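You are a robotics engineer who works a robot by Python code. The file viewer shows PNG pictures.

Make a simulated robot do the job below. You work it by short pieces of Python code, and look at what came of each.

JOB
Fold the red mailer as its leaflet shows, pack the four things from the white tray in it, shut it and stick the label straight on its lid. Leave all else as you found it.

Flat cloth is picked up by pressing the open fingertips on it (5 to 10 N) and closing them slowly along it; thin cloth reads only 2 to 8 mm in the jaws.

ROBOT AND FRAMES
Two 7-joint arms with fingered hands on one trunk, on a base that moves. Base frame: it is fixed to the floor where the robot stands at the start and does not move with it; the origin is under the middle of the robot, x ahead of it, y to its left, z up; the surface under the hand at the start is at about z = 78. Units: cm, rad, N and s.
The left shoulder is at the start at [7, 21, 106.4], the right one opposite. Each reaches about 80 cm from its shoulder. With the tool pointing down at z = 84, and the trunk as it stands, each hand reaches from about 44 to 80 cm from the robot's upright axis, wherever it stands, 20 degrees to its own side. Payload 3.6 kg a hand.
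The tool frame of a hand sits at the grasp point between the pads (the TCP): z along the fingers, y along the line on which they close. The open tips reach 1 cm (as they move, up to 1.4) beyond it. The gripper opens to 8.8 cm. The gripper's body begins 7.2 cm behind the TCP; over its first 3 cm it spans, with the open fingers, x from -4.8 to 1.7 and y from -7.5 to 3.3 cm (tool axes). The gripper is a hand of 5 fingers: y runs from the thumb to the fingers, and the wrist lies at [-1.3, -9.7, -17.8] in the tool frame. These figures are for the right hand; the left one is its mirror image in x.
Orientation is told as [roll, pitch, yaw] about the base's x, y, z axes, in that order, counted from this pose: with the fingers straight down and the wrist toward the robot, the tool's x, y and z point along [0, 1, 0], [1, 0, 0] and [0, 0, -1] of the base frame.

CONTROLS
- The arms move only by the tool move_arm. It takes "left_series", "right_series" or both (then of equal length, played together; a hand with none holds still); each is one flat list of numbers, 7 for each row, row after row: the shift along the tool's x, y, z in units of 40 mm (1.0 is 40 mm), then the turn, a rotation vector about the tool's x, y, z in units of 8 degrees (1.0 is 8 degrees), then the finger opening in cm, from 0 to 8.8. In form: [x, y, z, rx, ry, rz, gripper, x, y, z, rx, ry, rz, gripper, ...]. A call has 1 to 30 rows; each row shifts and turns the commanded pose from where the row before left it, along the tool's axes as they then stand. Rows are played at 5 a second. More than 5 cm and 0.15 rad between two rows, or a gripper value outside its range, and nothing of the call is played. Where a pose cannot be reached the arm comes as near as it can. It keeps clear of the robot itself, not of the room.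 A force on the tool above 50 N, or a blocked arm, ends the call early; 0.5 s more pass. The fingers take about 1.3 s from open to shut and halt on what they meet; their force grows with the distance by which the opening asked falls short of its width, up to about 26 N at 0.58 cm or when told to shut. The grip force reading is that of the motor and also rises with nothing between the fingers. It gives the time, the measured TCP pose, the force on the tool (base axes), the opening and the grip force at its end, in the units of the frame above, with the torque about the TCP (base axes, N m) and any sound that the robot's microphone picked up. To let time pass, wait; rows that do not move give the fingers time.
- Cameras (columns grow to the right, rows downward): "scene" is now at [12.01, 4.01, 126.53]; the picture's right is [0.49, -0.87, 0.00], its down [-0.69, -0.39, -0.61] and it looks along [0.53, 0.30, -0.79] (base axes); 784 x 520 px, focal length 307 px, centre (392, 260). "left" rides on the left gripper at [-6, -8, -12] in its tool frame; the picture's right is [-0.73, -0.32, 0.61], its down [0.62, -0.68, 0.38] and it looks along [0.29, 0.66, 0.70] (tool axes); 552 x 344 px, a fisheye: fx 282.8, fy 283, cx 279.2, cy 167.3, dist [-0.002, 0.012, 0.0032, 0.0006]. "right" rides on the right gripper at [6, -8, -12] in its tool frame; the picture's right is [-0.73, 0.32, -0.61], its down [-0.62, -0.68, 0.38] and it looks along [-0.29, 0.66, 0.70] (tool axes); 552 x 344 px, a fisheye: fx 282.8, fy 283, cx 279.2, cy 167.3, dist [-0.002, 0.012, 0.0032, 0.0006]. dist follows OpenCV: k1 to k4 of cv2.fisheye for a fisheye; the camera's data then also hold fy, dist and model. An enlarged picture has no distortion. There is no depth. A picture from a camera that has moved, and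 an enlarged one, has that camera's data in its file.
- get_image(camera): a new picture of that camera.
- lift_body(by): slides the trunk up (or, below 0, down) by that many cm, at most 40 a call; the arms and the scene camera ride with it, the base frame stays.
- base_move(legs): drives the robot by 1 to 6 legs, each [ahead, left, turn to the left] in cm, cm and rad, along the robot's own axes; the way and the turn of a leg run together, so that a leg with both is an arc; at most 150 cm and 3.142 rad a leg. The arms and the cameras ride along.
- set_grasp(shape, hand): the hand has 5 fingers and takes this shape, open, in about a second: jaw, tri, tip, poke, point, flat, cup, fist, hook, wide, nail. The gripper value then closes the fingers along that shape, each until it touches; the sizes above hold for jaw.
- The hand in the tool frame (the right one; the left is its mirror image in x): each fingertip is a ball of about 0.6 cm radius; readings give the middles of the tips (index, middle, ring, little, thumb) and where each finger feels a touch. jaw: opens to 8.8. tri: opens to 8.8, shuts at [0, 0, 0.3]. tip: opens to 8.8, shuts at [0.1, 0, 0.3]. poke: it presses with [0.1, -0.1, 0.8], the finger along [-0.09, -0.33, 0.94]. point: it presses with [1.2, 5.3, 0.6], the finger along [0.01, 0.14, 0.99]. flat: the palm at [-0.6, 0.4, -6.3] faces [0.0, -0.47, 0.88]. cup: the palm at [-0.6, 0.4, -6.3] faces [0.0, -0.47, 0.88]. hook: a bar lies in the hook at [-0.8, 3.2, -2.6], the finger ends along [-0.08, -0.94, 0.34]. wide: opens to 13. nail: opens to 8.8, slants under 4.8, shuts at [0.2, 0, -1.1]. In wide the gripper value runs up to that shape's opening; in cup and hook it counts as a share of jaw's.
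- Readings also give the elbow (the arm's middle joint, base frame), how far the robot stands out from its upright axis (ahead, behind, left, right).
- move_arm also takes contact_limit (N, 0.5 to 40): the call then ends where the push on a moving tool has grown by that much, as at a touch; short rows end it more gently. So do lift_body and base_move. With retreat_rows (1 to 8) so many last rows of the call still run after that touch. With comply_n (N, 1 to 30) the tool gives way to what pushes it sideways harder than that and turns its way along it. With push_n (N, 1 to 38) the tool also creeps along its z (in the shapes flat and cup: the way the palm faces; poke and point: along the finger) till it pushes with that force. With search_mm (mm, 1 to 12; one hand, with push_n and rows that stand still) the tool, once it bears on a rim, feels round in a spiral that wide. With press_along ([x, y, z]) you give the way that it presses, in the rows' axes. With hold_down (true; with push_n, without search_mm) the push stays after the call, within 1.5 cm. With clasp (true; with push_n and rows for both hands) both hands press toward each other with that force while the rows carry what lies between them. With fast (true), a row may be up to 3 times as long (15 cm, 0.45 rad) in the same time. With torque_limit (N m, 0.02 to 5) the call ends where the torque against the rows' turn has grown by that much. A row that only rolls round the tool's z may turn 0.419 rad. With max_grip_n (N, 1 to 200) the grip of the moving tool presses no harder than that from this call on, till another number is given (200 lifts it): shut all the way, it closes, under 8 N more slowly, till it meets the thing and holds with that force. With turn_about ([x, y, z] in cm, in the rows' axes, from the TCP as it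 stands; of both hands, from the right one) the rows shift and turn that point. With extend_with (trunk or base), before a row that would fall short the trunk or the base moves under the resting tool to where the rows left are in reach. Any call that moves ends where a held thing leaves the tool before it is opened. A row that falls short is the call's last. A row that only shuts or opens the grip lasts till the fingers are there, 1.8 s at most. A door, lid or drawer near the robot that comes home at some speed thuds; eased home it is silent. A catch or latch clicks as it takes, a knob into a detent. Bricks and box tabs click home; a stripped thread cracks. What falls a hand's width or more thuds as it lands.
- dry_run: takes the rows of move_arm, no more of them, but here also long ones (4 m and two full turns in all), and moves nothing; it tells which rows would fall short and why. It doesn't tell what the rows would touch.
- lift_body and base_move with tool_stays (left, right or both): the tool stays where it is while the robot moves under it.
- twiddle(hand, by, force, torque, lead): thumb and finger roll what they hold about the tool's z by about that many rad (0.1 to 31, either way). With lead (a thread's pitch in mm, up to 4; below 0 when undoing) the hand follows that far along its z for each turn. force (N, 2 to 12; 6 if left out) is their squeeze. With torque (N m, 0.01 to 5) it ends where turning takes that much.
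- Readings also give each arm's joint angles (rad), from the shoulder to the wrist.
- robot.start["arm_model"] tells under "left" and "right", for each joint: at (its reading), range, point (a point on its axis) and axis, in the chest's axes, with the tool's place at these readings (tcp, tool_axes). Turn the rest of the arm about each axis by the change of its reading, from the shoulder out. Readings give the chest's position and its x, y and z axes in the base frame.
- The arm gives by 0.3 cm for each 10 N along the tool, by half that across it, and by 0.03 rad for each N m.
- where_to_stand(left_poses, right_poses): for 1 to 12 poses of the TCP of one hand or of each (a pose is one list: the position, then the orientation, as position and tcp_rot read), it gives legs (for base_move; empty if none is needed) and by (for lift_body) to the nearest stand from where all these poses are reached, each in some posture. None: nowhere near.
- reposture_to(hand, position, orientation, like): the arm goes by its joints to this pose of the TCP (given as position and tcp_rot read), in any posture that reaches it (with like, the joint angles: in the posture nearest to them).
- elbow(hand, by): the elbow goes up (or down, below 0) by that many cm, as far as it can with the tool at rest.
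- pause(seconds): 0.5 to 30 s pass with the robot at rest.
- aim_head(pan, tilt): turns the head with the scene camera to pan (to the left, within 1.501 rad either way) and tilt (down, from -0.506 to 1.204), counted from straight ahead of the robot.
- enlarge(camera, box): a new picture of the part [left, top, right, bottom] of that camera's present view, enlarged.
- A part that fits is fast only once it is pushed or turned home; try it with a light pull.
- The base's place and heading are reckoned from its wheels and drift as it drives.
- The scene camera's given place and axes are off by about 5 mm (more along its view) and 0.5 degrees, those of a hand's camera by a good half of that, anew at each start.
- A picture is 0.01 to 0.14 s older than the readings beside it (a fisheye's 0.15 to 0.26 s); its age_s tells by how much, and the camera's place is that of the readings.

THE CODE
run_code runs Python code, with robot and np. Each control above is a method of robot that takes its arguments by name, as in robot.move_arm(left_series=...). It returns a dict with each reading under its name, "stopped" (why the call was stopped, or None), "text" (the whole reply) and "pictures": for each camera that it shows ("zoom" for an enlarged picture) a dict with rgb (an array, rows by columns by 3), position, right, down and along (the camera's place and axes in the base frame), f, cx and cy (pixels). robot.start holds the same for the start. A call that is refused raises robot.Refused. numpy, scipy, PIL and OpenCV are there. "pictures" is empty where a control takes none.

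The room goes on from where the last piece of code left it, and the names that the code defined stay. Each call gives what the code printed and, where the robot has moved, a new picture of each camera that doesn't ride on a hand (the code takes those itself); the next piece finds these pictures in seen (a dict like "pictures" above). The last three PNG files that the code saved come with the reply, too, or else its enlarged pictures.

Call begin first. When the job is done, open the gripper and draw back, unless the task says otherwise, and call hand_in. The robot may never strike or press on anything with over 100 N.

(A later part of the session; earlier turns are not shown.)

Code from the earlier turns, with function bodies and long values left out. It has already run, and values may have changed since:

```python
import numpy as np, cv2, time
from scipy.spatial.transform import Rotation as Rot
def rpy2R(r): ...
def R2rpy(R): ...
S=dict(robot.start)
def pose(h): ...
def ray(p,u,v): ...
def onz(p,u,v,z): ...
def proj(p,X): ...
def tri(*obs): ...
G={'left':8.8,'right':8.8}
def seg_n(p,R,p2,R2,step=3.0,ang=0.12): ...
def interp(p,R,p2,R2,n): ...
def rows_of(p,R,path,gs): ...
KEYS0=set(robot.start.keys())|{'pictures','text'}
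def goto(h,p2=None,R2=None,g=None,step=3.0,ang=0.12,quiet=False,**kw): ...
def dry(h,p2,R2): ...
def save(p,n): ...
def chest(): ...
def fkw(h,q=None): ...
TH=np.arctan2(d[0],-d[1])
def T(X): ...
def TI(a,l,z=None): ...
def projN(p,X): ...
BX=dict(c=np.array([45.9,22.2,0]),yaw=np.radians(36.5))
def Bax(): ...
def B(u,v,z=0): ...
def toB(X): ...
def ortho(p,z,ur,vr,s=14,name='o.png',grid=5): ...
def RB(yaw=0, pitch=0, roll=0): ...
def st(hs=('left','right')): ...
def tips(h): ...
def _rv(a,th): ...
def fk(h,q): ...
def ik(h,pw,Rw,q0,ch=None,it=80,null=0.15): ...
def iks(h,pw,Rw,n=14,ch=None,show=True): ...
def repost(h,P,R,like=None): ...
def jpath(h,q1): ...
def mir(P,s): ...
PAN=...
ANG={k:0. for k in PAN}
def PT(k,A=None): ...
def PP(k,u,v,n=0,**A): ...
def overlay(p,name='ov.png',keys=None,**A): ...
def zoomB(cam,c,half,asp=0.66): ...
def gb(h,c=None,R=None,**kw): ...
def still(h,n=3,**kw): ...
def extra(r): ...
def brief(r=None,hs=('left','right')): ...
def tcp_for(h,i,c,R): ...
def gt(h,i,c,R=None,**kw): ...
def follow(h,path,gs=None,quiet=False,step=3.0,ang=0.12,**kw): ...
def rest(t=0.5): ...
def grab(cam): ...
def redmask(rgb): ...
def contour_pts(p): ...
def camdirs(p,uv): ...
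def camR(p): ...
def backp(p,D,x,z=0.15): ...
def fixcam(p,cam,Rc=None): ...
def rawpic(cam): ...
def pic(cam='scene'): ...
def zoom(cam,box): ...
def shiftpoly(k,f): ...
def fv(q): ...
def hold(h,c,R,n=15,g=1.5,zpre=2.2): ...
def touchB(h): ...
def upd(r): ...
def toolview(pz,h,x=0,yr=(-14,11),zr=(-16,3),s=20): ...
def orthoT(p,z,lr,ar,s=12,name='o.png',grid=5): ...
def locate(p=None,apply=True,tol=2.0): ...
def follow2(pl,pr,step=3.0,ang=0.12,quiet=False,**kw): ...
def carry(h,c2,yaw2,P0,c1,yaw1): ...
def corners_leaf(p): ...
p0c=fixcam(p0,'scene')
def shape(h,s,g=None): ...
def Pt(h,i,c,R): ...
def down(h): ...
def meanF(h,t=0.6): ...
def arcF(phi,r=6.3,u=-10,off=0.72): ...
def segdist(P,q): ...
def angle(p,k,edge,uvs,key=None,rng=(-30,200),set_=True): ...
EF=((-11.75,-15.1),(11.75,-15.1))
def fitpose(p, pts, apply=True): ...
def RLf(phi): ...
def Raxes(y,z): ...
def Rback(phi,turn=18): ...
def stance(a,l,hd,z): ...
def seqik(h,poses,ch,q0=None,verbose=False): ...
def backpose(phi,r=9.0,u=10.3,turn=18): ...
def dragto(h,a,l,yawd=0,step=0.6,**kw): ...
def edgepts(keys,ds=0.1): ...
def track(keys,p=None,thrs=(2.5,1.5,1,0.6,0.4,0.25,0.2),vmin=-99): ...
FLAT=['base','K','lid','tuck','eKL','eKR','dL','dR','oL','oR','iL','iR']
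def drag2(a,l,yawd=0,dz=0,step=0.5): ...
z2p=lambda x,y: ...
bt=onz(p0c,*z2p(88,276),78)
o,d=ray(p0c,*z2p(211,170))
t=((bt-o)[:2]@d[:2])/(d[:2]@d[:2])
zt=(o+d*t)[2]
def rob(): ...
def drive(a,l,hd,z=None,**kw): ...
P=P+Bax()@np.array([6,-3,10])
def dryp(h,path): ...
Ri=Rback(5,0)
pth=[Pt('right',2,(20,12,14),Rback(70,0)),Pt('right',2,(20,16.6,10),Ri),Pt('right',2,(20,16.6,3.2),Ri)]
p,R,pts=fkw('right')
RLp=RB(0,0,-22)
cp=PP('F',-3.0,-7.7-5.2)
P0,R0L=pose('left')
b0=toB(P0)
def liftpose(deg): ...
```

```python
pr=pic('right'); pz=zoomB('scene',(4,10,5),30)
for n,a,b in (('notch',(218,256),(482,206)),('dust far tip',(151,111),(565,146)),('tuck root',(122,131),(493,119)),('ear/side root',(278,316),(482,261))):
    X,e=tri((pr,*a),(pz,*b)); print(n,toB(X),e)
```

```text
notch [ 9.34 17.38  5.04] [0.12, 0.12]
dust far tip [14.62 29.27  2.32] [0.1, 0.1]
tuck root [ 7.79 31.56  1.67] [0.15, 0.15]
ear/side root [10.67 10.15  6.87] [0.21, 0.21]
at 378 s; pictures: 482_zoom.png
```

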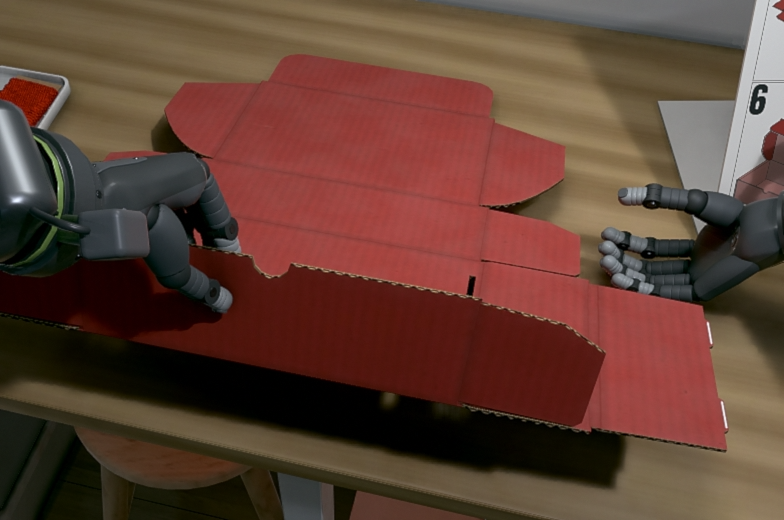

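```python
r=follow('left',[liftpose(a) for a in np.arange(16,18.1,1)],contact_limit=8,quiet=True)
Ri2=Rot.from_euler('z',np.radians(4)).as_matrix()@Ri
r=gt('right',2,(19,19.3,3.1),Ri2,step=1,contact_limit=3,quiet=True)
r=gt('right',2,(9.3,18.9,3.1),Ri2,step=0.6,contact_limit=2.5); rest(); print(tips('right'))
save(pic('right'),'r.png'); save(zoomB('scene',(4,10,5),30),'z.png')
```

```text
left_touch : [[-0.22, 0.23, 0.15], [0.61, 0.03, 0.18], [2.2, -0.32, 0.04], [3.66, -0.24, -1.05], [0.2, -0.43, 0.43]]
R B [ 9.09 21.27  5.8 ] yaw,pitch,roll [ 4.8 84.9 90.6] F(B) [ 0.1  0.4 -0.2] w 4.01 q [ 1.19  0.52 -1.54  0.88  2.42 -0.87  1.55] elbowT [ 36. -40. 103.]
[[ 8.67 21.98  3.28]
 [ 8.79 20.54  3.06]
 [ 9.25 19.1   3.06]
 [10.3  17.98  2.65]
 [ 8.77 20.97  8.38]]
at 386 s; pictures: scene, r.png, z.png
```

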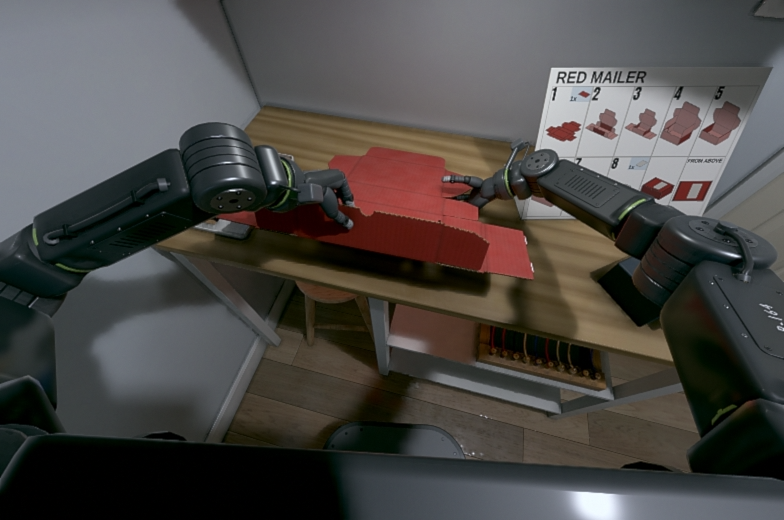

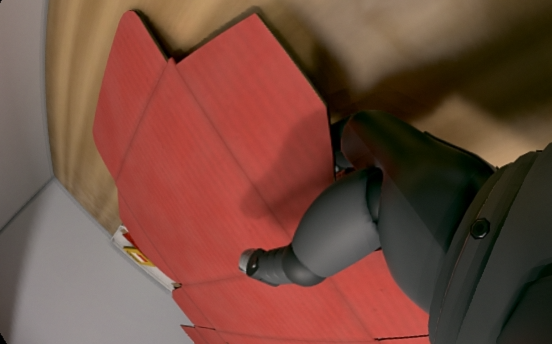

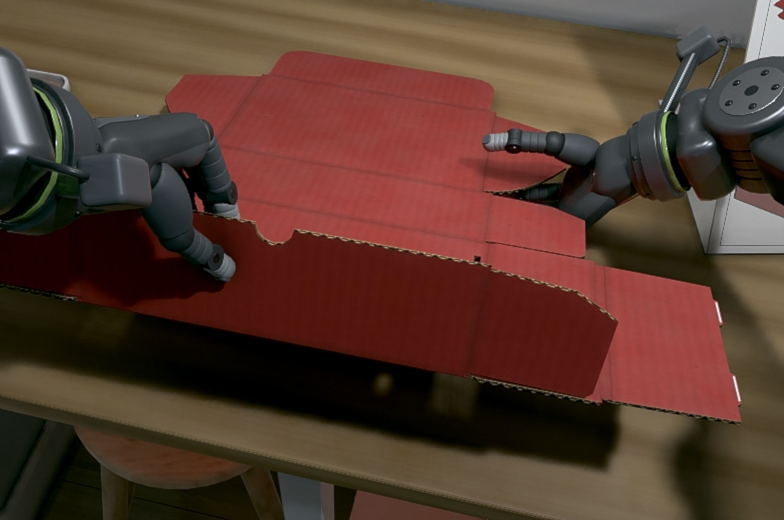

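```python
def lp(a):
    P,R=liftpose(a); return (P+Bax()@np.array([0,0.5*(18-a)/18,0]),R)
r=follow('left',[lp(a) for a in np.arange(17,7.9,-1)],contact_limit=5,quiet=True)
r=follow('left',[lp(a) for a in np.arange(7,1.9,-0.5)],contact_limit=4); rest(); print(touchB('right'))
save(pic('right'),'r.png'); save(zoomB('scene',(0,8,5),34),'z.png')
```

```text
left_touch : [[-0.58, 0.12, 0.28], [0.85, -0.14, 0.29], [2.25, -0.18, 0.03], [3.57, -0.44, -1.07], [0.11, -0.43, 0.35]]
    right_touch : [[0.55, 2.16, 0.37], None, None, None, None]
L B [-2.69 -6.31  6.55] yaw,pitch,roll [ -0.1  -0.2 -22.2] F(B) [-0.4  0.5 -0.6] w 0.01 q [ 0.65  0.99 -1.07  2.31  0.65 -1.    1.16] elbowT [  7.  34. 100.]
[array([ 8.81, 21.91,  3.78]), None, None, None, None]
at 393 s; pictures: scene, r.png, z.png
```

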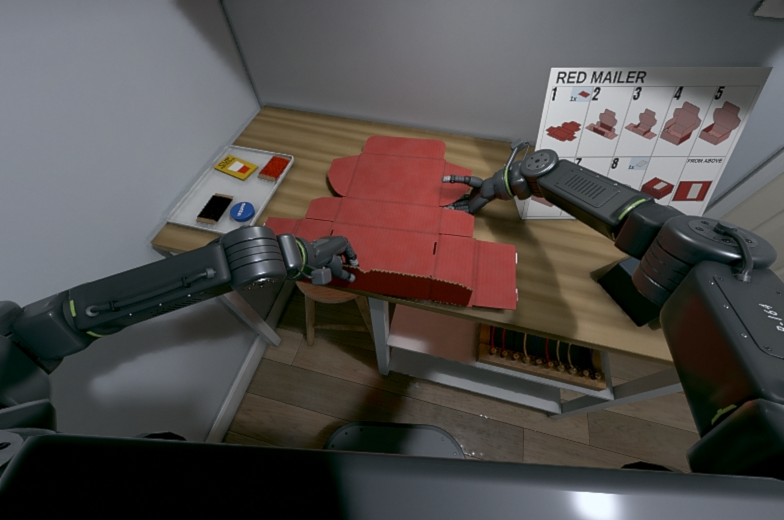

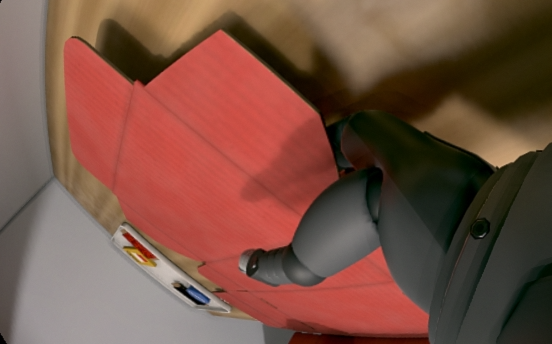

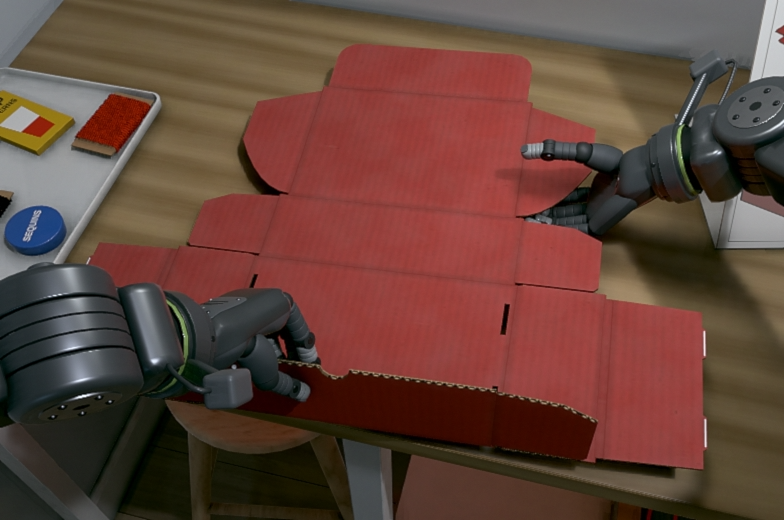

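```python
r=goto('left',pose('left')[0]+[0,0,-0.7],step=0.2,contact_limit=3,quiet=True)
goto('left',g=4,max_grip_n=200,quiet=True); rest()
gb('left',toB(pose('left')[0])+[-1,0,6],quiet=True)
RH=RB(-20,-8,-8)
gb('left',(1.5,1,10),RH,g=1.2,quiet=True); rest()
save(zoomB('scene',(0,8,5),34),'z0.png')
gb('left',(1.5,1,4.5),RH,quiet=True)
r=gb('left',(1.5,1,1.3),RH,step=0.3,contact_limit=9); print(tips('left'))
r=still('left',6,push_n=16,hold_down=True); brief(r); print(touchB('right'))
save(pic('right'),'r.png'); save(zoomB('scene',(0,8,5),34),'z.png')
```

```text
left_touch : [None, [1.26, 0.9, 0.94], None, None, [0.59, -1.27, 0.83]]
    right_touch : [None, None, [-2.46, 2.29, -0.03], [-3.52, 2.4, -0.88], None]
   STOP: stopped in row 11 (left hand): the force on the tool changed by as much as was asked; the commanded pose now lies on the row's line, as far along as t
L B [1.61 0.83 1.91] yaw,pitch,roll [-20.   -7.8  -7.8] F(B) [-0.6  0.3  5. ] w 1.06 q [ 0.78  0.72 -1.24  1.99  0.57 -0.88  0.74] elbowT [14. 29. 97.]
[[ 2.55  1.79  1.87]
 [ 1.16  2.21  1.71]
 [-0.13  2.81  1.77]
 [-1.28  3.25  2.58]
 [ 1.2  -0.26  1.45]]
    left_mean force : [-1.34, 1.33, 11.14]
    left_still pressing with : 16
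    left_touch : [None, None, None, None, [0.53, -1.32, 0.87]]
    right_mean force : [-0.14, -0.29, -3.34]
    right_touch : [None, None, [-2.45, 2.23, 0.07], [-3.58, 2.5, -1.06], None]
L B [1.71 0.92 1.59] yaw,pitch,roll [-20.2  -7.8  -7.8] F(B) [-3.4 -1.4 13.5] w 1.15 q [ 0.77  0.71 -1.24  1.98  0.56 -0.88  0.74] elbowT [14. 29. 97.]
R B [ 9.07 21.02  5.71] yaw,pitch,roll [ 4.9 84.7 90.7] F(B) [ 0.1 -0.  -4.3] w 3.92 q [ 1.18  0.51 -1.54  0.88  2.42 -0.87  1.54] elbowT [ 36. -40. 104.]
[None, None, array([ 9.16, 18.78,  3.26]), array([10.37, 17.77,  2.89]), None]
at 406 s; pictures: scene, z0.png, r.png, z.png
```

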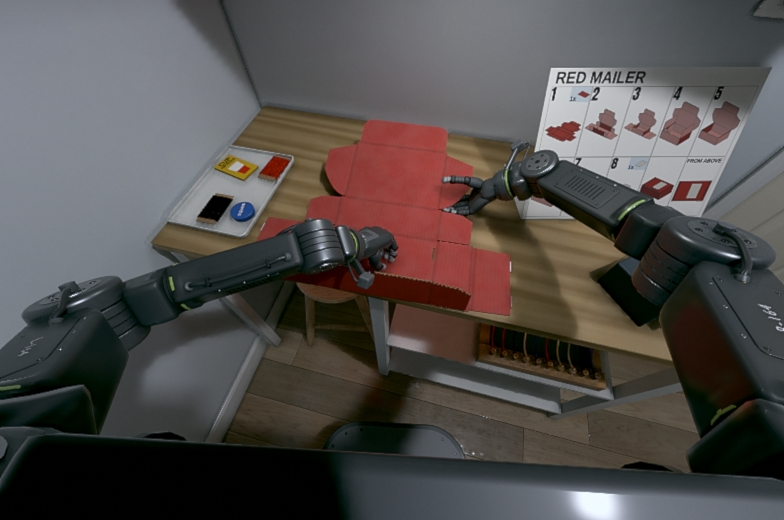

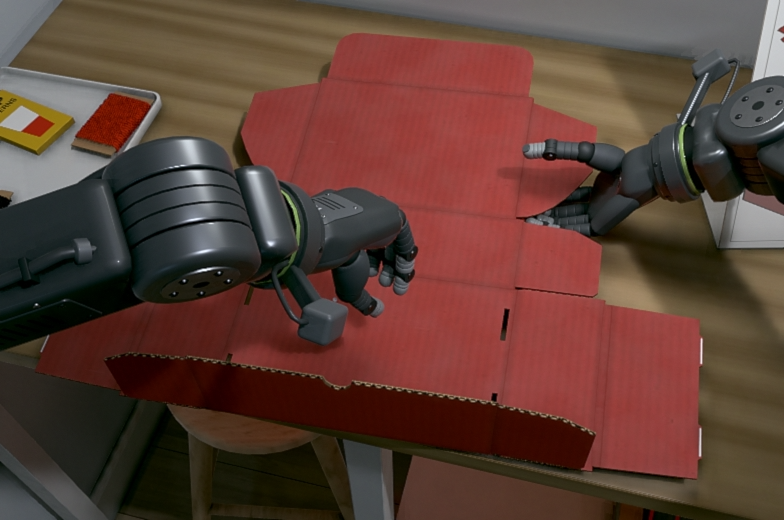

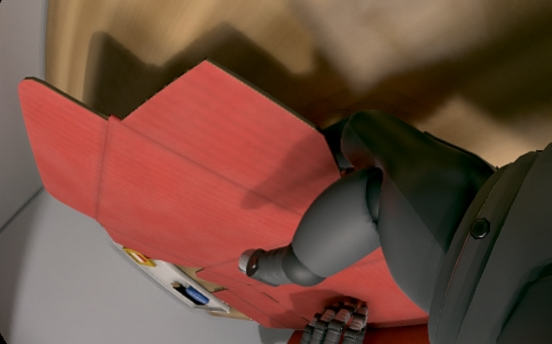

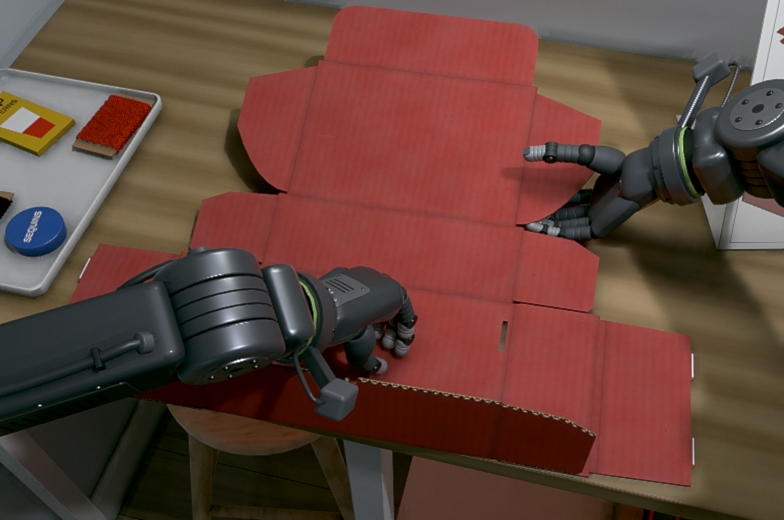

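```python
pz=zoomB('scene',(0,8,5),34)
print(toB(onz(pz,503,336,78.15)),toB(onz(pz,690,335,78.15)),toB(onz(pz,691,484,78.15)),toB(onz(pz,100,244,78.15)))
fitpose(pz,[((11.39,4.06,.15),(503,336)),((27.5,7.1,.15),(690,335)),((27.5,-7.1,.15),(691,484)),((-27.5,7.1,.15),(100,244))])
angle(pz,'K',((-11.75,15.3),(11.75,15.3)),[(300,196),(500,223)],rng=(0,90))
overlay(pz,'z.png'); st(); print(tips('right'),touchB('right'),tips('left'),T(BX['c']),np.degrees(BX['yaw']-TH))
```

```text
[10.51  6.57  0.15] [26.32 11.52  0.15] [27.68 -2.81  0.15] [-28.87   5.68   0.15]
fit shift [-0.47  1.45] turn 5.96 res 0.31
K = 19.5 err px 0.9
L B [ 2.11 -0.75  1.59] yaw,pitch,roll [-26.1  -7.8  -7.8] F(B) [-3.5 -1.1 13.5] w 1.15 q [ 0.77  0.71 -1.24  1.98  0.56 -0.88  0.74] elbowT [14. 29. 97.]
R B [11.52 18.47  5.71] yaw,pitch,roll [-1.1 84.7 90.7] F(B) [ 0.1 -0.  -4.3] w 3.92 q [ 1.18  0.51 -1.54  0.88  2.42 -0.87  1.54] elbowT [ 36. -40. 104.]
[[11.19 19.22  3.15]
 [11.2  17.83  3.01]
 [11.49 16.38  2.81]
 [12.4  15.09  2.47]
 [11.18 18.21  8.29]] [None, None, array([11.38, 16.24,  3.26]), array([12.48, 15.1 ,  2.89]), None] [[ 3.15  0.1   1.55]
 [ 1.93  0.8   1.33]
 [ 0.6   1.4   1.44]
 [-0.5   1.96  2.25]
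 [ 1.56 -1.71  1.15]] [42.9  0.7  0. ] 3.295996644622542
at 406 s; pictures: z.png
```

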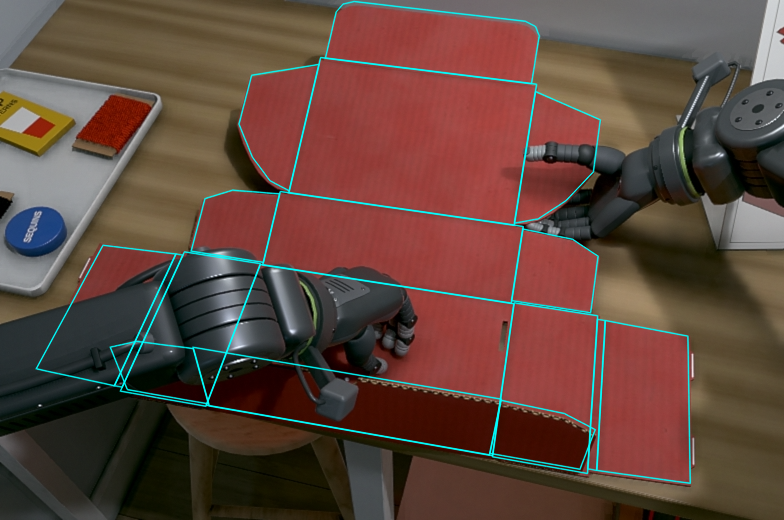

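```python
ring=np.array(S['right_fingertips'][2])
def backpose(phi,r=9.2,u=None):
    turn=np.interp(phi,[20,45],[0,15]); u=np.interp(phi,[20,45],[11.4,10.8])
    R=Rback(np.interp(phi,[20,35,70,125],[6,28,66,98]),turn); c=PP('K',u,7.7+r,-0.72,K=phi); return (B(*c)-R@ring,R)
dryp('right',[backpose(a) for a in (30,45,60,75,90,105,123)])
for a in (90,110,123):
    P,R=backpose(a); print(a,toB(P+R@[-1.3,-9.7,-17.8]))
r=follow('right',[backpose(a) for a in np.arange(25,51,5)],contact_limit=6); print(touchB('right'))
if not r['stopped']:
    r=follow('right',[backpose(a) for a in np.arange(55,81,5)],contact_limit=6); print(touchB('right'))
st(('left',)); overlay(zoomB('scene',(0,6,9),38),'z.png',K=80);
```

```text
7 every row is in reach
90 [31.17  1.44 11.89]
110 [31.17 -2.12 10.12]
123 [31.17 -4.15  8.36]
    left_still pressing with : 16
    left_touch : [None, None, None, None, [0.43, -1.39, 0.86]]
    right_touch : [None, [-0.96, 2.19, 0.42], [-2.42, 2.16, 0.08], None, None]
R B [11.63 14.01 10.4 ] yaw,pitch,roll [ 20.9  43.6 104.7] F(B) [ 0.8  2.5 -1. ] w 3.93 q [ 0.86  0.67 -1.12  1.24  2.45 -0.65  0.78] elbowT [ 31. -46.  98.]
[None, array([10.66, 14.73,  8.29]), array([11.  , 13.73,  7.23]), None, None]
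    left_still pressing with : 16
    left_touch : [None, None, None, None, [0.37, -1.41, 1.0]]
    right_touch : [None, [-1.03, 2.19, 0.35], [-2.43, 2.21, 0.06], None, None]
R B [11.34  8.44 12.07] yaw,pitch,roll [15.4 17.5 95. ] F(B) [ 0.7  2.6 -0.5] w 3.92 q [ 0.57  0.74 -0.86  1.56  2.38 -0.47  0.34] elbowT [ 26. -49.  95.]
[None, array([10.45, 10.05, 10.46]), array([10.72,  9.7 ,  9.1 ]), None, None]
L B [ 2.05 -0.73  1.6 ] yaw,pitch,roll [-26.1  -7.8  -7.7] F(B) [-4.4  0.9 16. ] w 1.15 q [ 0.77  0.71 -1.24  1.97  0.56 -0.87  0.74] elbowT [14. 29. 97.]
at 412 s; pictures: scene, z.png
```

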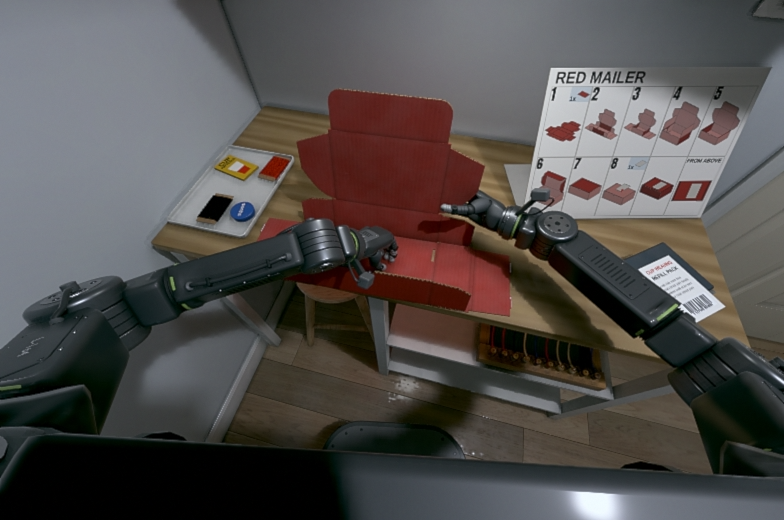

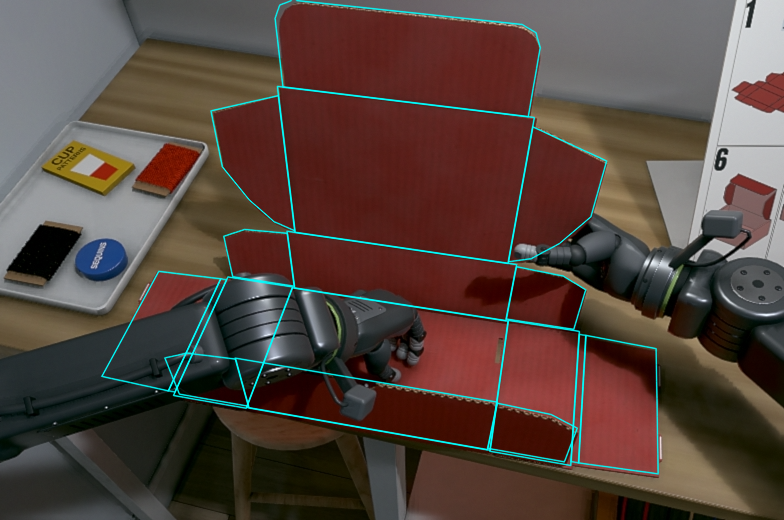

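```python
def handspheres(h,P=None,R=None,ft=None,arm=False):
    if P is None: P,R=pose(h)
    sg=1 if h=='right' else -1
    ft=np.array(S[h+'_fingertips'] if ft is None else ft,float)*[sg,1,1]; L=[]
    mcp=np.array([[1.0,2.5,-6.6],[-0.7,2.8,-6.7],[-2.3,2.6,-7.0],[-3.9,2.2,-7.4]])
    for i in range(4):
        m,t=mcp[i],ft[i]; d=np.linalg.norm(t-m); Lf=[7.6,8.2,7.7,6.5][i]; a=0.55*Lf; b=0.45*Lf; d=min(d,Lf-1e-3); x=(a*a-b*b+d*d)/(2*d); hh=np.sqrt(max(a*a-x*x,0))
        e=(t-m)/np.linalg.norm(t-m); n=np.array([0,e[2],-e[1]]); n/=np.linalg.norm(n); pip=m+e*x+n*hh*0.85
        for s in (0,.35,.7,1): L.append(('f%d'%i,m+(pip-m)*s,0.78))
        for s in (.35,.7): L.append(('f%d'%i,pip+(t-pip)*s,0.66))
        L.append(('tip%d'%i,t,0.62))
    tb=np.array([0.3,-2.3,-6.8]); t=ft[4]; mid=tb+(t-tb)*0.42+np.array([0,-1.2 if t[1]>-3.5 else -0.4,0])
    L+=[('th',tb,1.2),('th',(tb+mid)/2,1.15),('th',mid,0.85),('th',mid+(t-mid)*.35+[0,-.2,0],0.75),('th',mid+(t-mid)*.7+[0,-.2,0],0.7),('tip4',t,0.65)]
    for x in (0.3,-1.4,-3.1): L+=[('palm',np.array([x,1.2,-7.4]),1.35),('palm',np.array([x,-0.6,-8.4]),1.55),('palm',np.array([x*.8-.3,-3,-9.6]),1.8)]
    L+=[('flange',np.array([-1.3,-5.2,-11.9]),3.2),('wrist',np.array([-1.3,-9.7,-17.8]),5.0),('cam',np.array([6.1,-8.6,-12.6]),1.9),('cam',np.array([3.5,-7,-12]),1.0)]
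    out=[(n,toB(P+R@(c*[sg,1,1])),r) for n,c,r in L]
    if arm:
        w=out[-3][1]; el=toB(S[h+'_elbow'])
        out+=[('arm',w+(el-w)*s,4.2) for s in np.linspace(0.15,1,8)]
    return out
def pdist(k,X,**A):
    R,t=PT(k,{**ANG,**A}); q=R.T@(np.array(X)-t); poly=np.array(PAN[k][3],np.float32)
    d=cv2.pointPolygonTest(poly,(float(q[0]),float(q[1])),True); return np.hypot(min(d,0),q[2])
def clear(h,P=None,R=None,keys=None,ft=None,thr=1.0,arm=False,**A):
    res={}
    for n,c,r in handspheres(h,P,R,ft,arm):
        for k in (keys or PAN):
            d=pdist(k,c,**A)-r-0.08
            if d<thr: res[n+':'+k]=min(res.get(n+':'+k,9),round(float(d),1))
        if c[2]-r<thr and T(B(*c))[0]>35.4-r: res[n+':table']=min(res.get(n+':table',9),round(float(c[2]-r),1))
    return res
for K in (115,123): print(K,clear('left',keys=['K','lid','tuck','dL','dR','eKL','eKR'],K=K,thr=2.5,arm=True)); print(clear('right',*backpose(K),K=K))
r=follow('right',[backpose(a) for a in np.arange(85,116,5)],contact_limit=5); print(touchB('right'))
pz=zoomB('scene',(0,2,9),38); overlay(pz,'z.png',K=115);
```

```text
115 {'f0:lid': 2.0, 'f0:table': 1.8, 'tip0:table': 0.9, 'f1:K': 1.6, 'f1:lid': 1.1, 'f1:table': 1.6, 'tip1:table': 0.7, 'f2:K': 1.2, 'f2:lid': 0.6, 'f2:table': 1.7, 'tip2:table': 0.8, 'f3:K': 1.2, 'f3:lid': 0.2, 'f3:table': 2.5, 'tip3:table': 1.6, 'th:table': 1.6, 'tip4:table': 0.5, 'palm:lid': 0.8, 'palm:K': 2.2}
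{'tip0:lid': 1.0, 'tip1:lid': 0.4, 'tip1:dR': 0.5, 'f2:lid': 0.8, 'f2:dR': 0.7, 'tip2:lid': 0.2, 'tip2:dR': 0.2, 'f3:eKR': 0.4, 'f3:dR': 0.4, 'f3:K': 0.6, 'tip3:K': 0.1, 'tip3:lid': 0.4, 'tip3:eKR': 0.3, 'tip3:dR': -0.0, 'th:dR': 0.7, 'palm:eKR': 0.8}
123 {'f0:lid': 0.5, 'f0:K': 1.6, 'f0:table': 1.8, 'tip0:table': 0.9, 'f1:K': 0.6, 'f1:lid': -0.4, 'f1:table': 1.6, 'tip1:table': 0.7, 'f2:K': 0.3, 'f2:lid': -0.8, 'f2:table': 1.7, 'tip2:table': 0.8, 'f3:K': 0.4, 'f3:lid': -0.5, 'f3:table': 2.5, 'tip3:table': 1.6, 'th:table': 1.6, 'tip4:table': 0.5, 'palm:lid': -0.7, 'palm:K': 1.7, 'flange:lid': 1.1, 'wrist:lid': 0.4, 'wrist:tuck': 0.1, 'wrist:dL': 2.1}
{'tip1:lid': 0.5, 'tip1:dR': 0.6, 'f2:lid': 0.8, 'f2:dR': 0.7, 'tip2:lid': 0.2, 'tip2:dR': 0.2, 'f3:eKR': 0.3, 'f3:dR': 0.3, 'f3:K': 0.5, 'tip3:K': 0.0, 'tip3:lid': 0.4, 'tip3:eKR': 0.2, 'tip3:dR': -0.1, 'th:dR': 0.6, 'palm:eKR': 0.7}
    left_still pressing with : 16
    left_touch : [None, None, None, None, [0.26, -1.54, 0.93]]
    right_touch : [None, None, [-2.46, 2.27, 0.02], [-3.78, 2.49, -0.93], None]
R B [11.51  1.76 11.04] yaw,pitch,roll [15.4 -1.8 89.2] F(B) [ 0.5  2.4 -0.4] w 3.92 q [ 0.24  0.69 -0.6   1.74  2.34 -0.49 -0.11] elbowT [ 20. -49.  91.]
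[None, None, array([10.9 ,  4.03,  8.65]), array([11.77,  4.54,  7.36]), None]
at 415 s; pictures: scene, z.png
```

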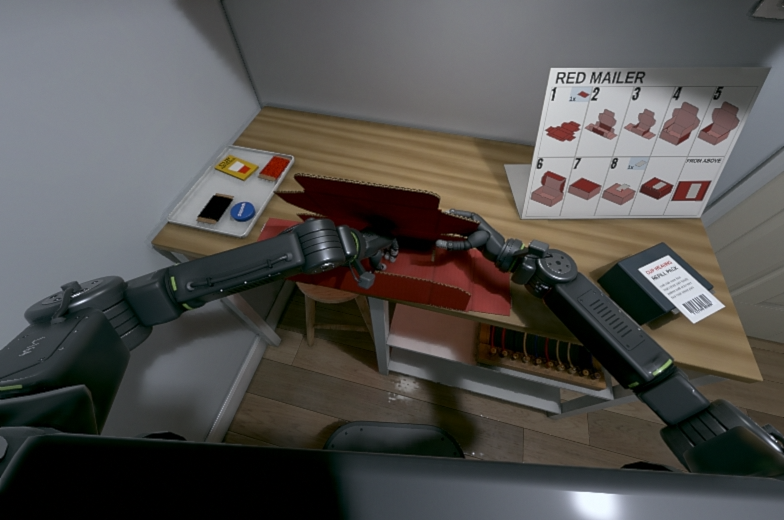

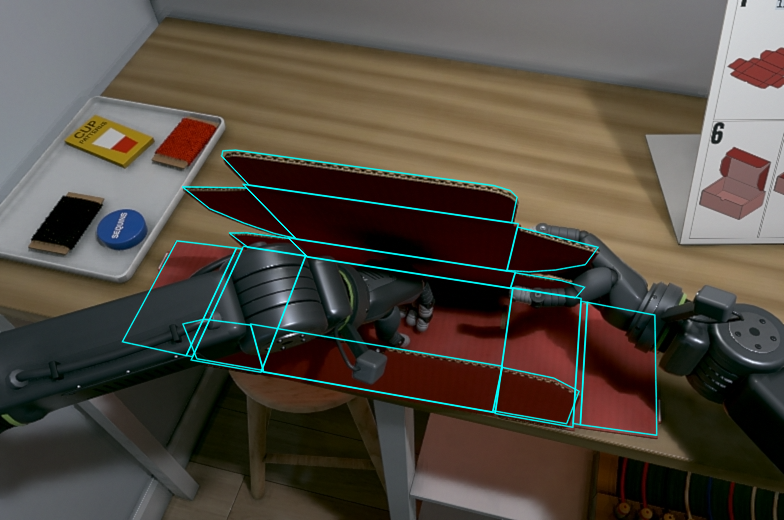

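```python
r=follow('right',[backpose(118)],step=0.2,contact_limit=3)
for i in range(4): print(meanF('right',2))
r=follow('right',[backpose(a) for a in np.arange(113,72,-5)],contact_limit=5); rest(); print(touchB('right'))
pz=zoomB('scene',(0,4,12),38); overlay(pz,'z.png',K=88);
```

```text
left_still pressing with : 16
    left_touch : [None, None, None, None, [0.28, -1.36, 0.99]]
    right_touch : [None, None, [-2.48, 2.18, 0.12], [-3.7, 2.42, -0.86], None]
R B [11.56  1.12 10.68] yaw,pitch,roll [15.  -3.7 89. ] F(B) [0.7 1.8 1.6] w 3.92 q [ 0.21  0.67 -0.57  1.74  2.34 -0.49 -0.16] elbowT [ 19. -49.  90.]
[0.33 1.97 0.44]
[0.05 1.83 0.58]
[0.22 1.7  0.65]
[0.04 1.74 0.65]
    left_still pressing with : 16
    left_touch : [None, None, None, None, [0.27, -1.37, 0.88]]
    right_touch : [None, None, None, None, [1.28, -2.23, -5.37]]
R B [11.45  9.76 11.8 ] yaw,pitch,roll [16.  21.4 96.1] F(B) [ 0.7 -0.1  0.2] w 3.92 q [ 0.62  0.71 -0.89  1.49  2.38 -0.51  0.4 ] elbowT [ 27. -48.  95.]
[None, None, None, None, array([17.15,  9.48, 13.33])]
at 429 s; pictures: scene, z.png
```

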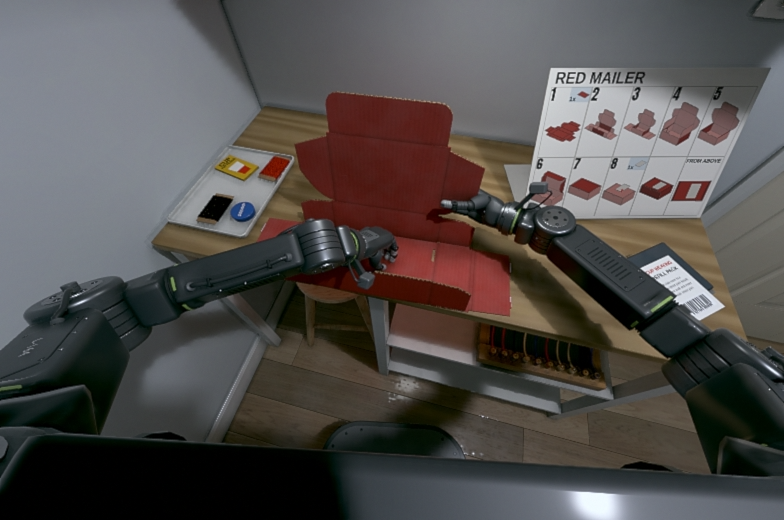

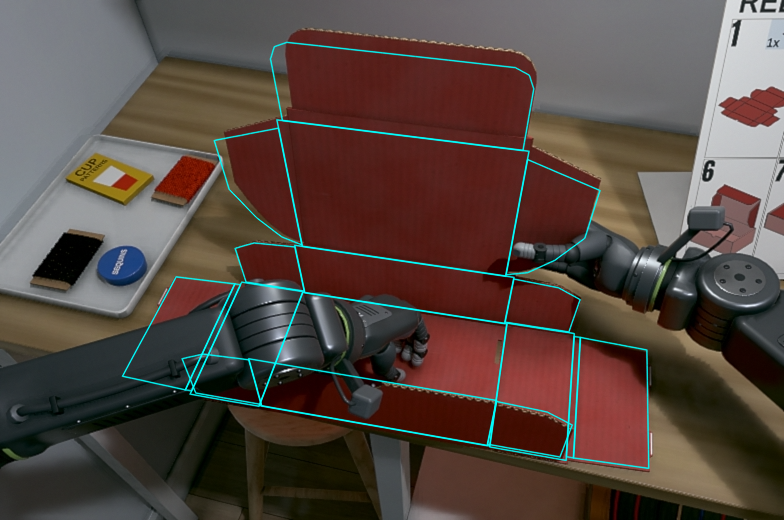

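```python
P,R=backpose(80)
r=follow('right',[(P,R),(P+Bax()@np.array([4,1.2,0]),R),(P+Bax()@np.array([10,2,1]),R)],contact_limit=4,step=1); rest()
pz=zoomB('scene',(0,4,12),38); overlay(pz,'z.png',K=86);
```

```text
left_still pressing with : 16
    left_touch : [None, None, None, None, [0.36, -1.49, 0.91]]
R B [21.36 10.13 13.05] yaw,pitch,roll [16.1 17.6 94.8] F(B) [ 1.3 -0.1  0.1] w 4.01 q [ 0.51  0.85 -0.69  1.44  2.48 -0.75  0.26] elbowT [ 24. -52.  97.]
at 435 s; pictures: scene, z.png
```

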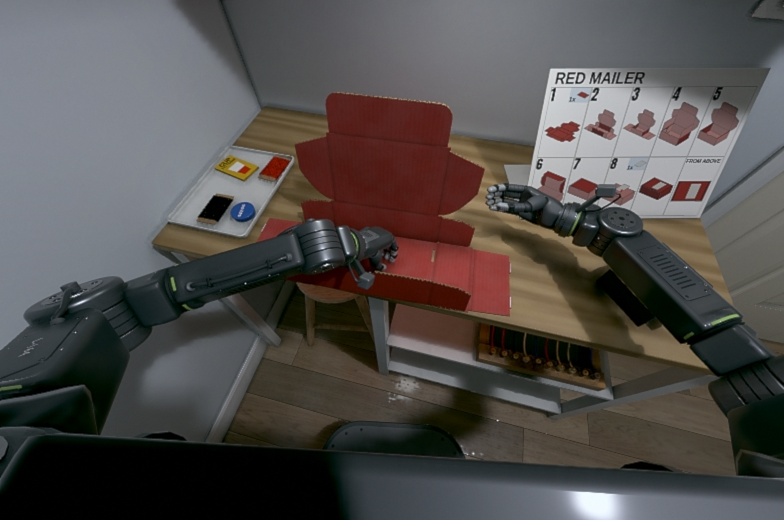

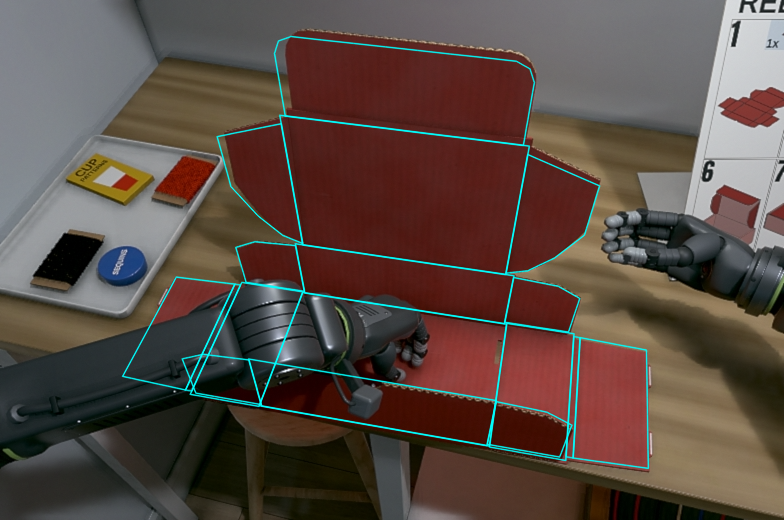

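```python
angle(pz,'K',((-10.9,30.3),(10.9,30.3)),[(300,110),(520,137)],rng=(60,110)); angle(pz,'F',EF,[(400,388),(480,402)],rng=(60,130))
def hh(hA,PA=None,RA=None,ftA=None,PB=None,RB_=None,ftB=None):
    hB='left' if hA=='right' else 'right'
    a=handspheres(hA,PA,RA,ftA); b=handspheres(hB,PB,RB_,ftB)
    return min((round(float(np.linalg.norm(c-d)-r-s),1),n,m) for n,c,r in a for m,d,s in b)
P,R=pose('right')
follow('right',[(P+[0,0,4],R),(B(24,4,14),RB(75,-35))],quiet=True)
shape('right','point'); st(('right',)); print(S['right_fingertips'])
def earpose(h,k,beta,rho=5.3,r=5.0):
    s=1 if k[-1]=='R' else -1; f=1 if k[1]=='K' else -1
    c=PP(k,s*(11.75+rho),f*(7.7+r),-0.72,**{k:beta})
    yaw=np.interp(beta,[0,40,125],[92,88,72]) if f==1 else np.interp(beta,[0,125],[50,70])
    R=RB(s*yaw,-30); return Pt(h,0,c,R)
for k in ('eKR','eFR'):
    for b in (-12,0,30,60,90,125):
        P,R=earpose('right',k,b); print(k,b,clear('right',P,R,**{k:max(b,0)},thr=0.6),hh('right',P,R))
    ANG[k]=92
    print(seqik('right',[earpose('right',k,b) for b in (0,60,125)],chest(),S['right_joint angles']))
ANG['eKR']=ANG['eFR']=0
```

```text
K = 83.0 err px 0.3
F = 94.5 err px 0.2
R B [23.91  4.1  14.04] yaw,pitch,roll [ 75.  -35.2  -0. ] F(B) [0.1 0.3 0.2] w 0.0 q [ 0.33  0.99 -0.38  1.84  2.05 -0.86 -1.07] elbowT [ 21. -56.  98.]
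[[1.13, 5.42, -0.12], [-0.82, -0.62, -4.65], [-2.07, -0.95, -4.76], [-3.22, -0.89, -5.07], [1.58, 2.84, -2.28]]
eKR -12 {} (14.4, 'tip0', 'f0')
eKR 0 {'f0:eKR': -0.1, 'tip0:eKR': 0.0} (14.0, 'tip0', 'f0')
eKR 30 {'f0:eKR': 0.2, 'tip0:eKR': 0.0} (12.6, 'tip0', 'f0')
eKR 60 {'f0:eKR': 0.4, 'tip0:eKR': 0.0} (10.4, 'tip0', 'f0')
eKR 90 {'f0:eKR': 0.5, 'tip0:eKR': 0.0} (7.7, 'tip0', 'f0')
eKR 125 {'f0:eKR': 0.6, 'tip0:eKR': 0.0} (4.8, 'tip0', 'f0')
(np.float64(4.7432386632872754e-14), np.float64(0.15997543106592027), np.float64(-45.79528128288764))
eFR -12 {} (15.0, 'f0', 'cam')
eFR 0 {'f0:eFR': 0.4, 'tip0:eFR': 0.0} (15.0, 'tip0', 'f0')
eFR 30 {'f0:eFR': 0.5, 'tip0:eFR': 0.0} (13.3, 'tip0', 'f0')
eFR 60 {'f0:eFR': 0.6, 'tip0:eFR': 0.0} (10.9, 'tip0', 'f0')
eFR 90 {'f0:eFR': 0.5, 'tip0:eFR': 0.0} (8.1, 'tip0', 'f0')
eFR 125 {'f0:eFR': 0.3, 'tip0:eFR': 0.0} (5.5, 'tip0', 'f0')
(np.float64(2.5184204728315197e-14), np.float64(0.17581412818389852), np.float64(-54.80608636547046))
at 441 s; pictures: scene
```

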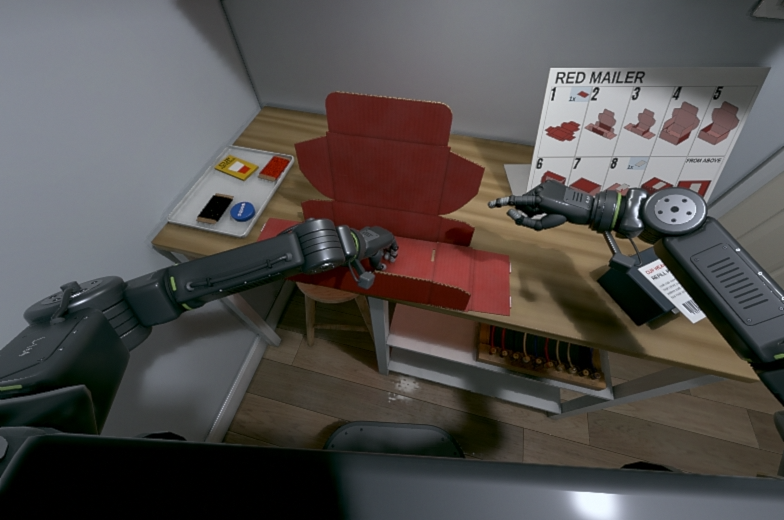

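```python
def foldear(h,k,top=126,holdt=2):
    s=1 if k[-1]=='R' else -1
    P,R=earpose(h,k,-14)
    follow(h,[(P+Bax()@np.array([s*4.5,0,5]),R),(P+Bax()@np.array([s*3.5,0,0.5]),R)],contact_limit=5,quiet=True)
    r=follow(h,[(P,R)],contact_limit=3,quiet=True)
    if r['stopped']: return
    r=follow(h,[earpose(h,k,b) for b in list(np.arange(-6,top-4,7))+[top]],contact_limit=5); print(touchB(h),meanF(h,holdt))
    save(zoomB('scene',(s*6,0,4),22),'z1.png')
    if r['stopped']: return
    P,R=earpose(h,k,75)
    follow(h,[earpose(h,k,b) for b in (115,100,88,75)]+[(P+Bax()@np.array([s*3,0,5]),R)],quiet=True); rest()
foldear('right','eKR')
pz=zoomB('scene',(6,0,4),22); overlay(pz,'z.png',eKR=92);
```

```text
left_still pressing with : 16
    left_touch : [None, None, None, None, [0.27, -1.39, 0.92]]
    right_touch : [[1.39, 5.57, 0.37], None, None, None, None]
   STOP: stopped in row 10 (right hand): the force on the tool changed by as much as was asked; the commanded pose now lies on the row's line, as far along as 
R B [21.11  6.71  2.71] yaw,pitch,roll [ 86.4 -30.2  -0.1] F(B) [ 1.1  3.3 -0.7] w 8.08 q [ 0.64  0.82 -0.85  1.39  2.19 -0.97 -1.48] elbowT [ 27. -51.  97.]
[array([16.04,  5.64,  5.19]), None, None, None, None] [ 2.2   4.45 -1.16]
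at 455 s; pictures: scene, z1.png, z.png
```

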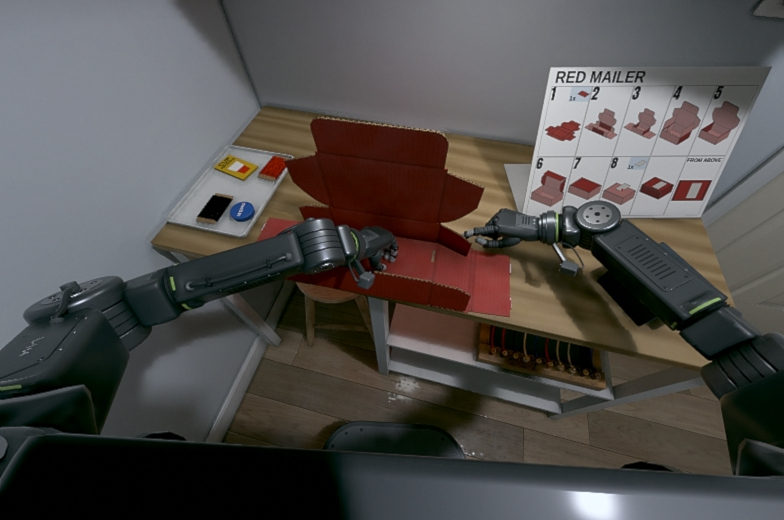

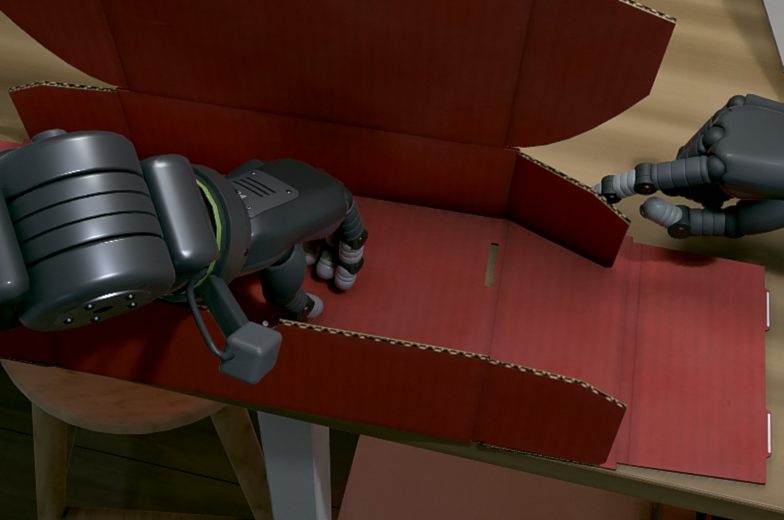

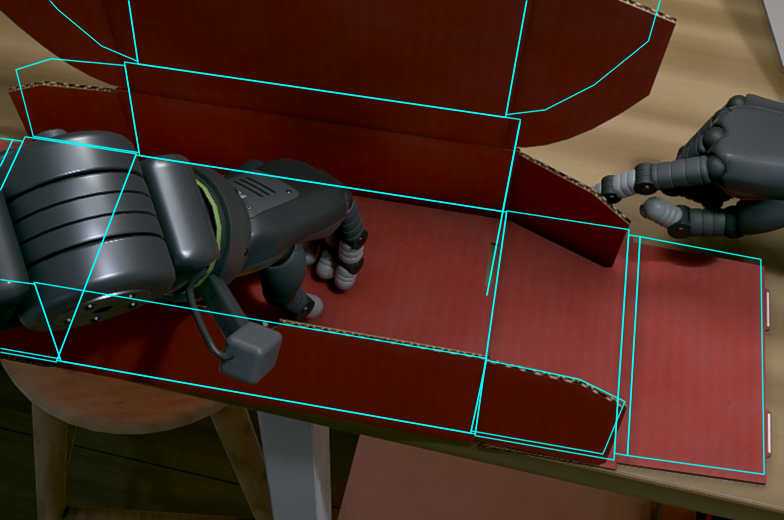

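```python
P,R=pose('right')
follow('right',[(P+Bax()@np.array([0.5,2,0]),R),(P+Bax()@np.array([4,3.5,0.5]),R)],quiet=True); rest()
pz=zoomB('scene',(0,2,10),34); overlay(pz,'z.png',eKR=10);
```

```text
at 456 s; pictures: scene, z.png
```

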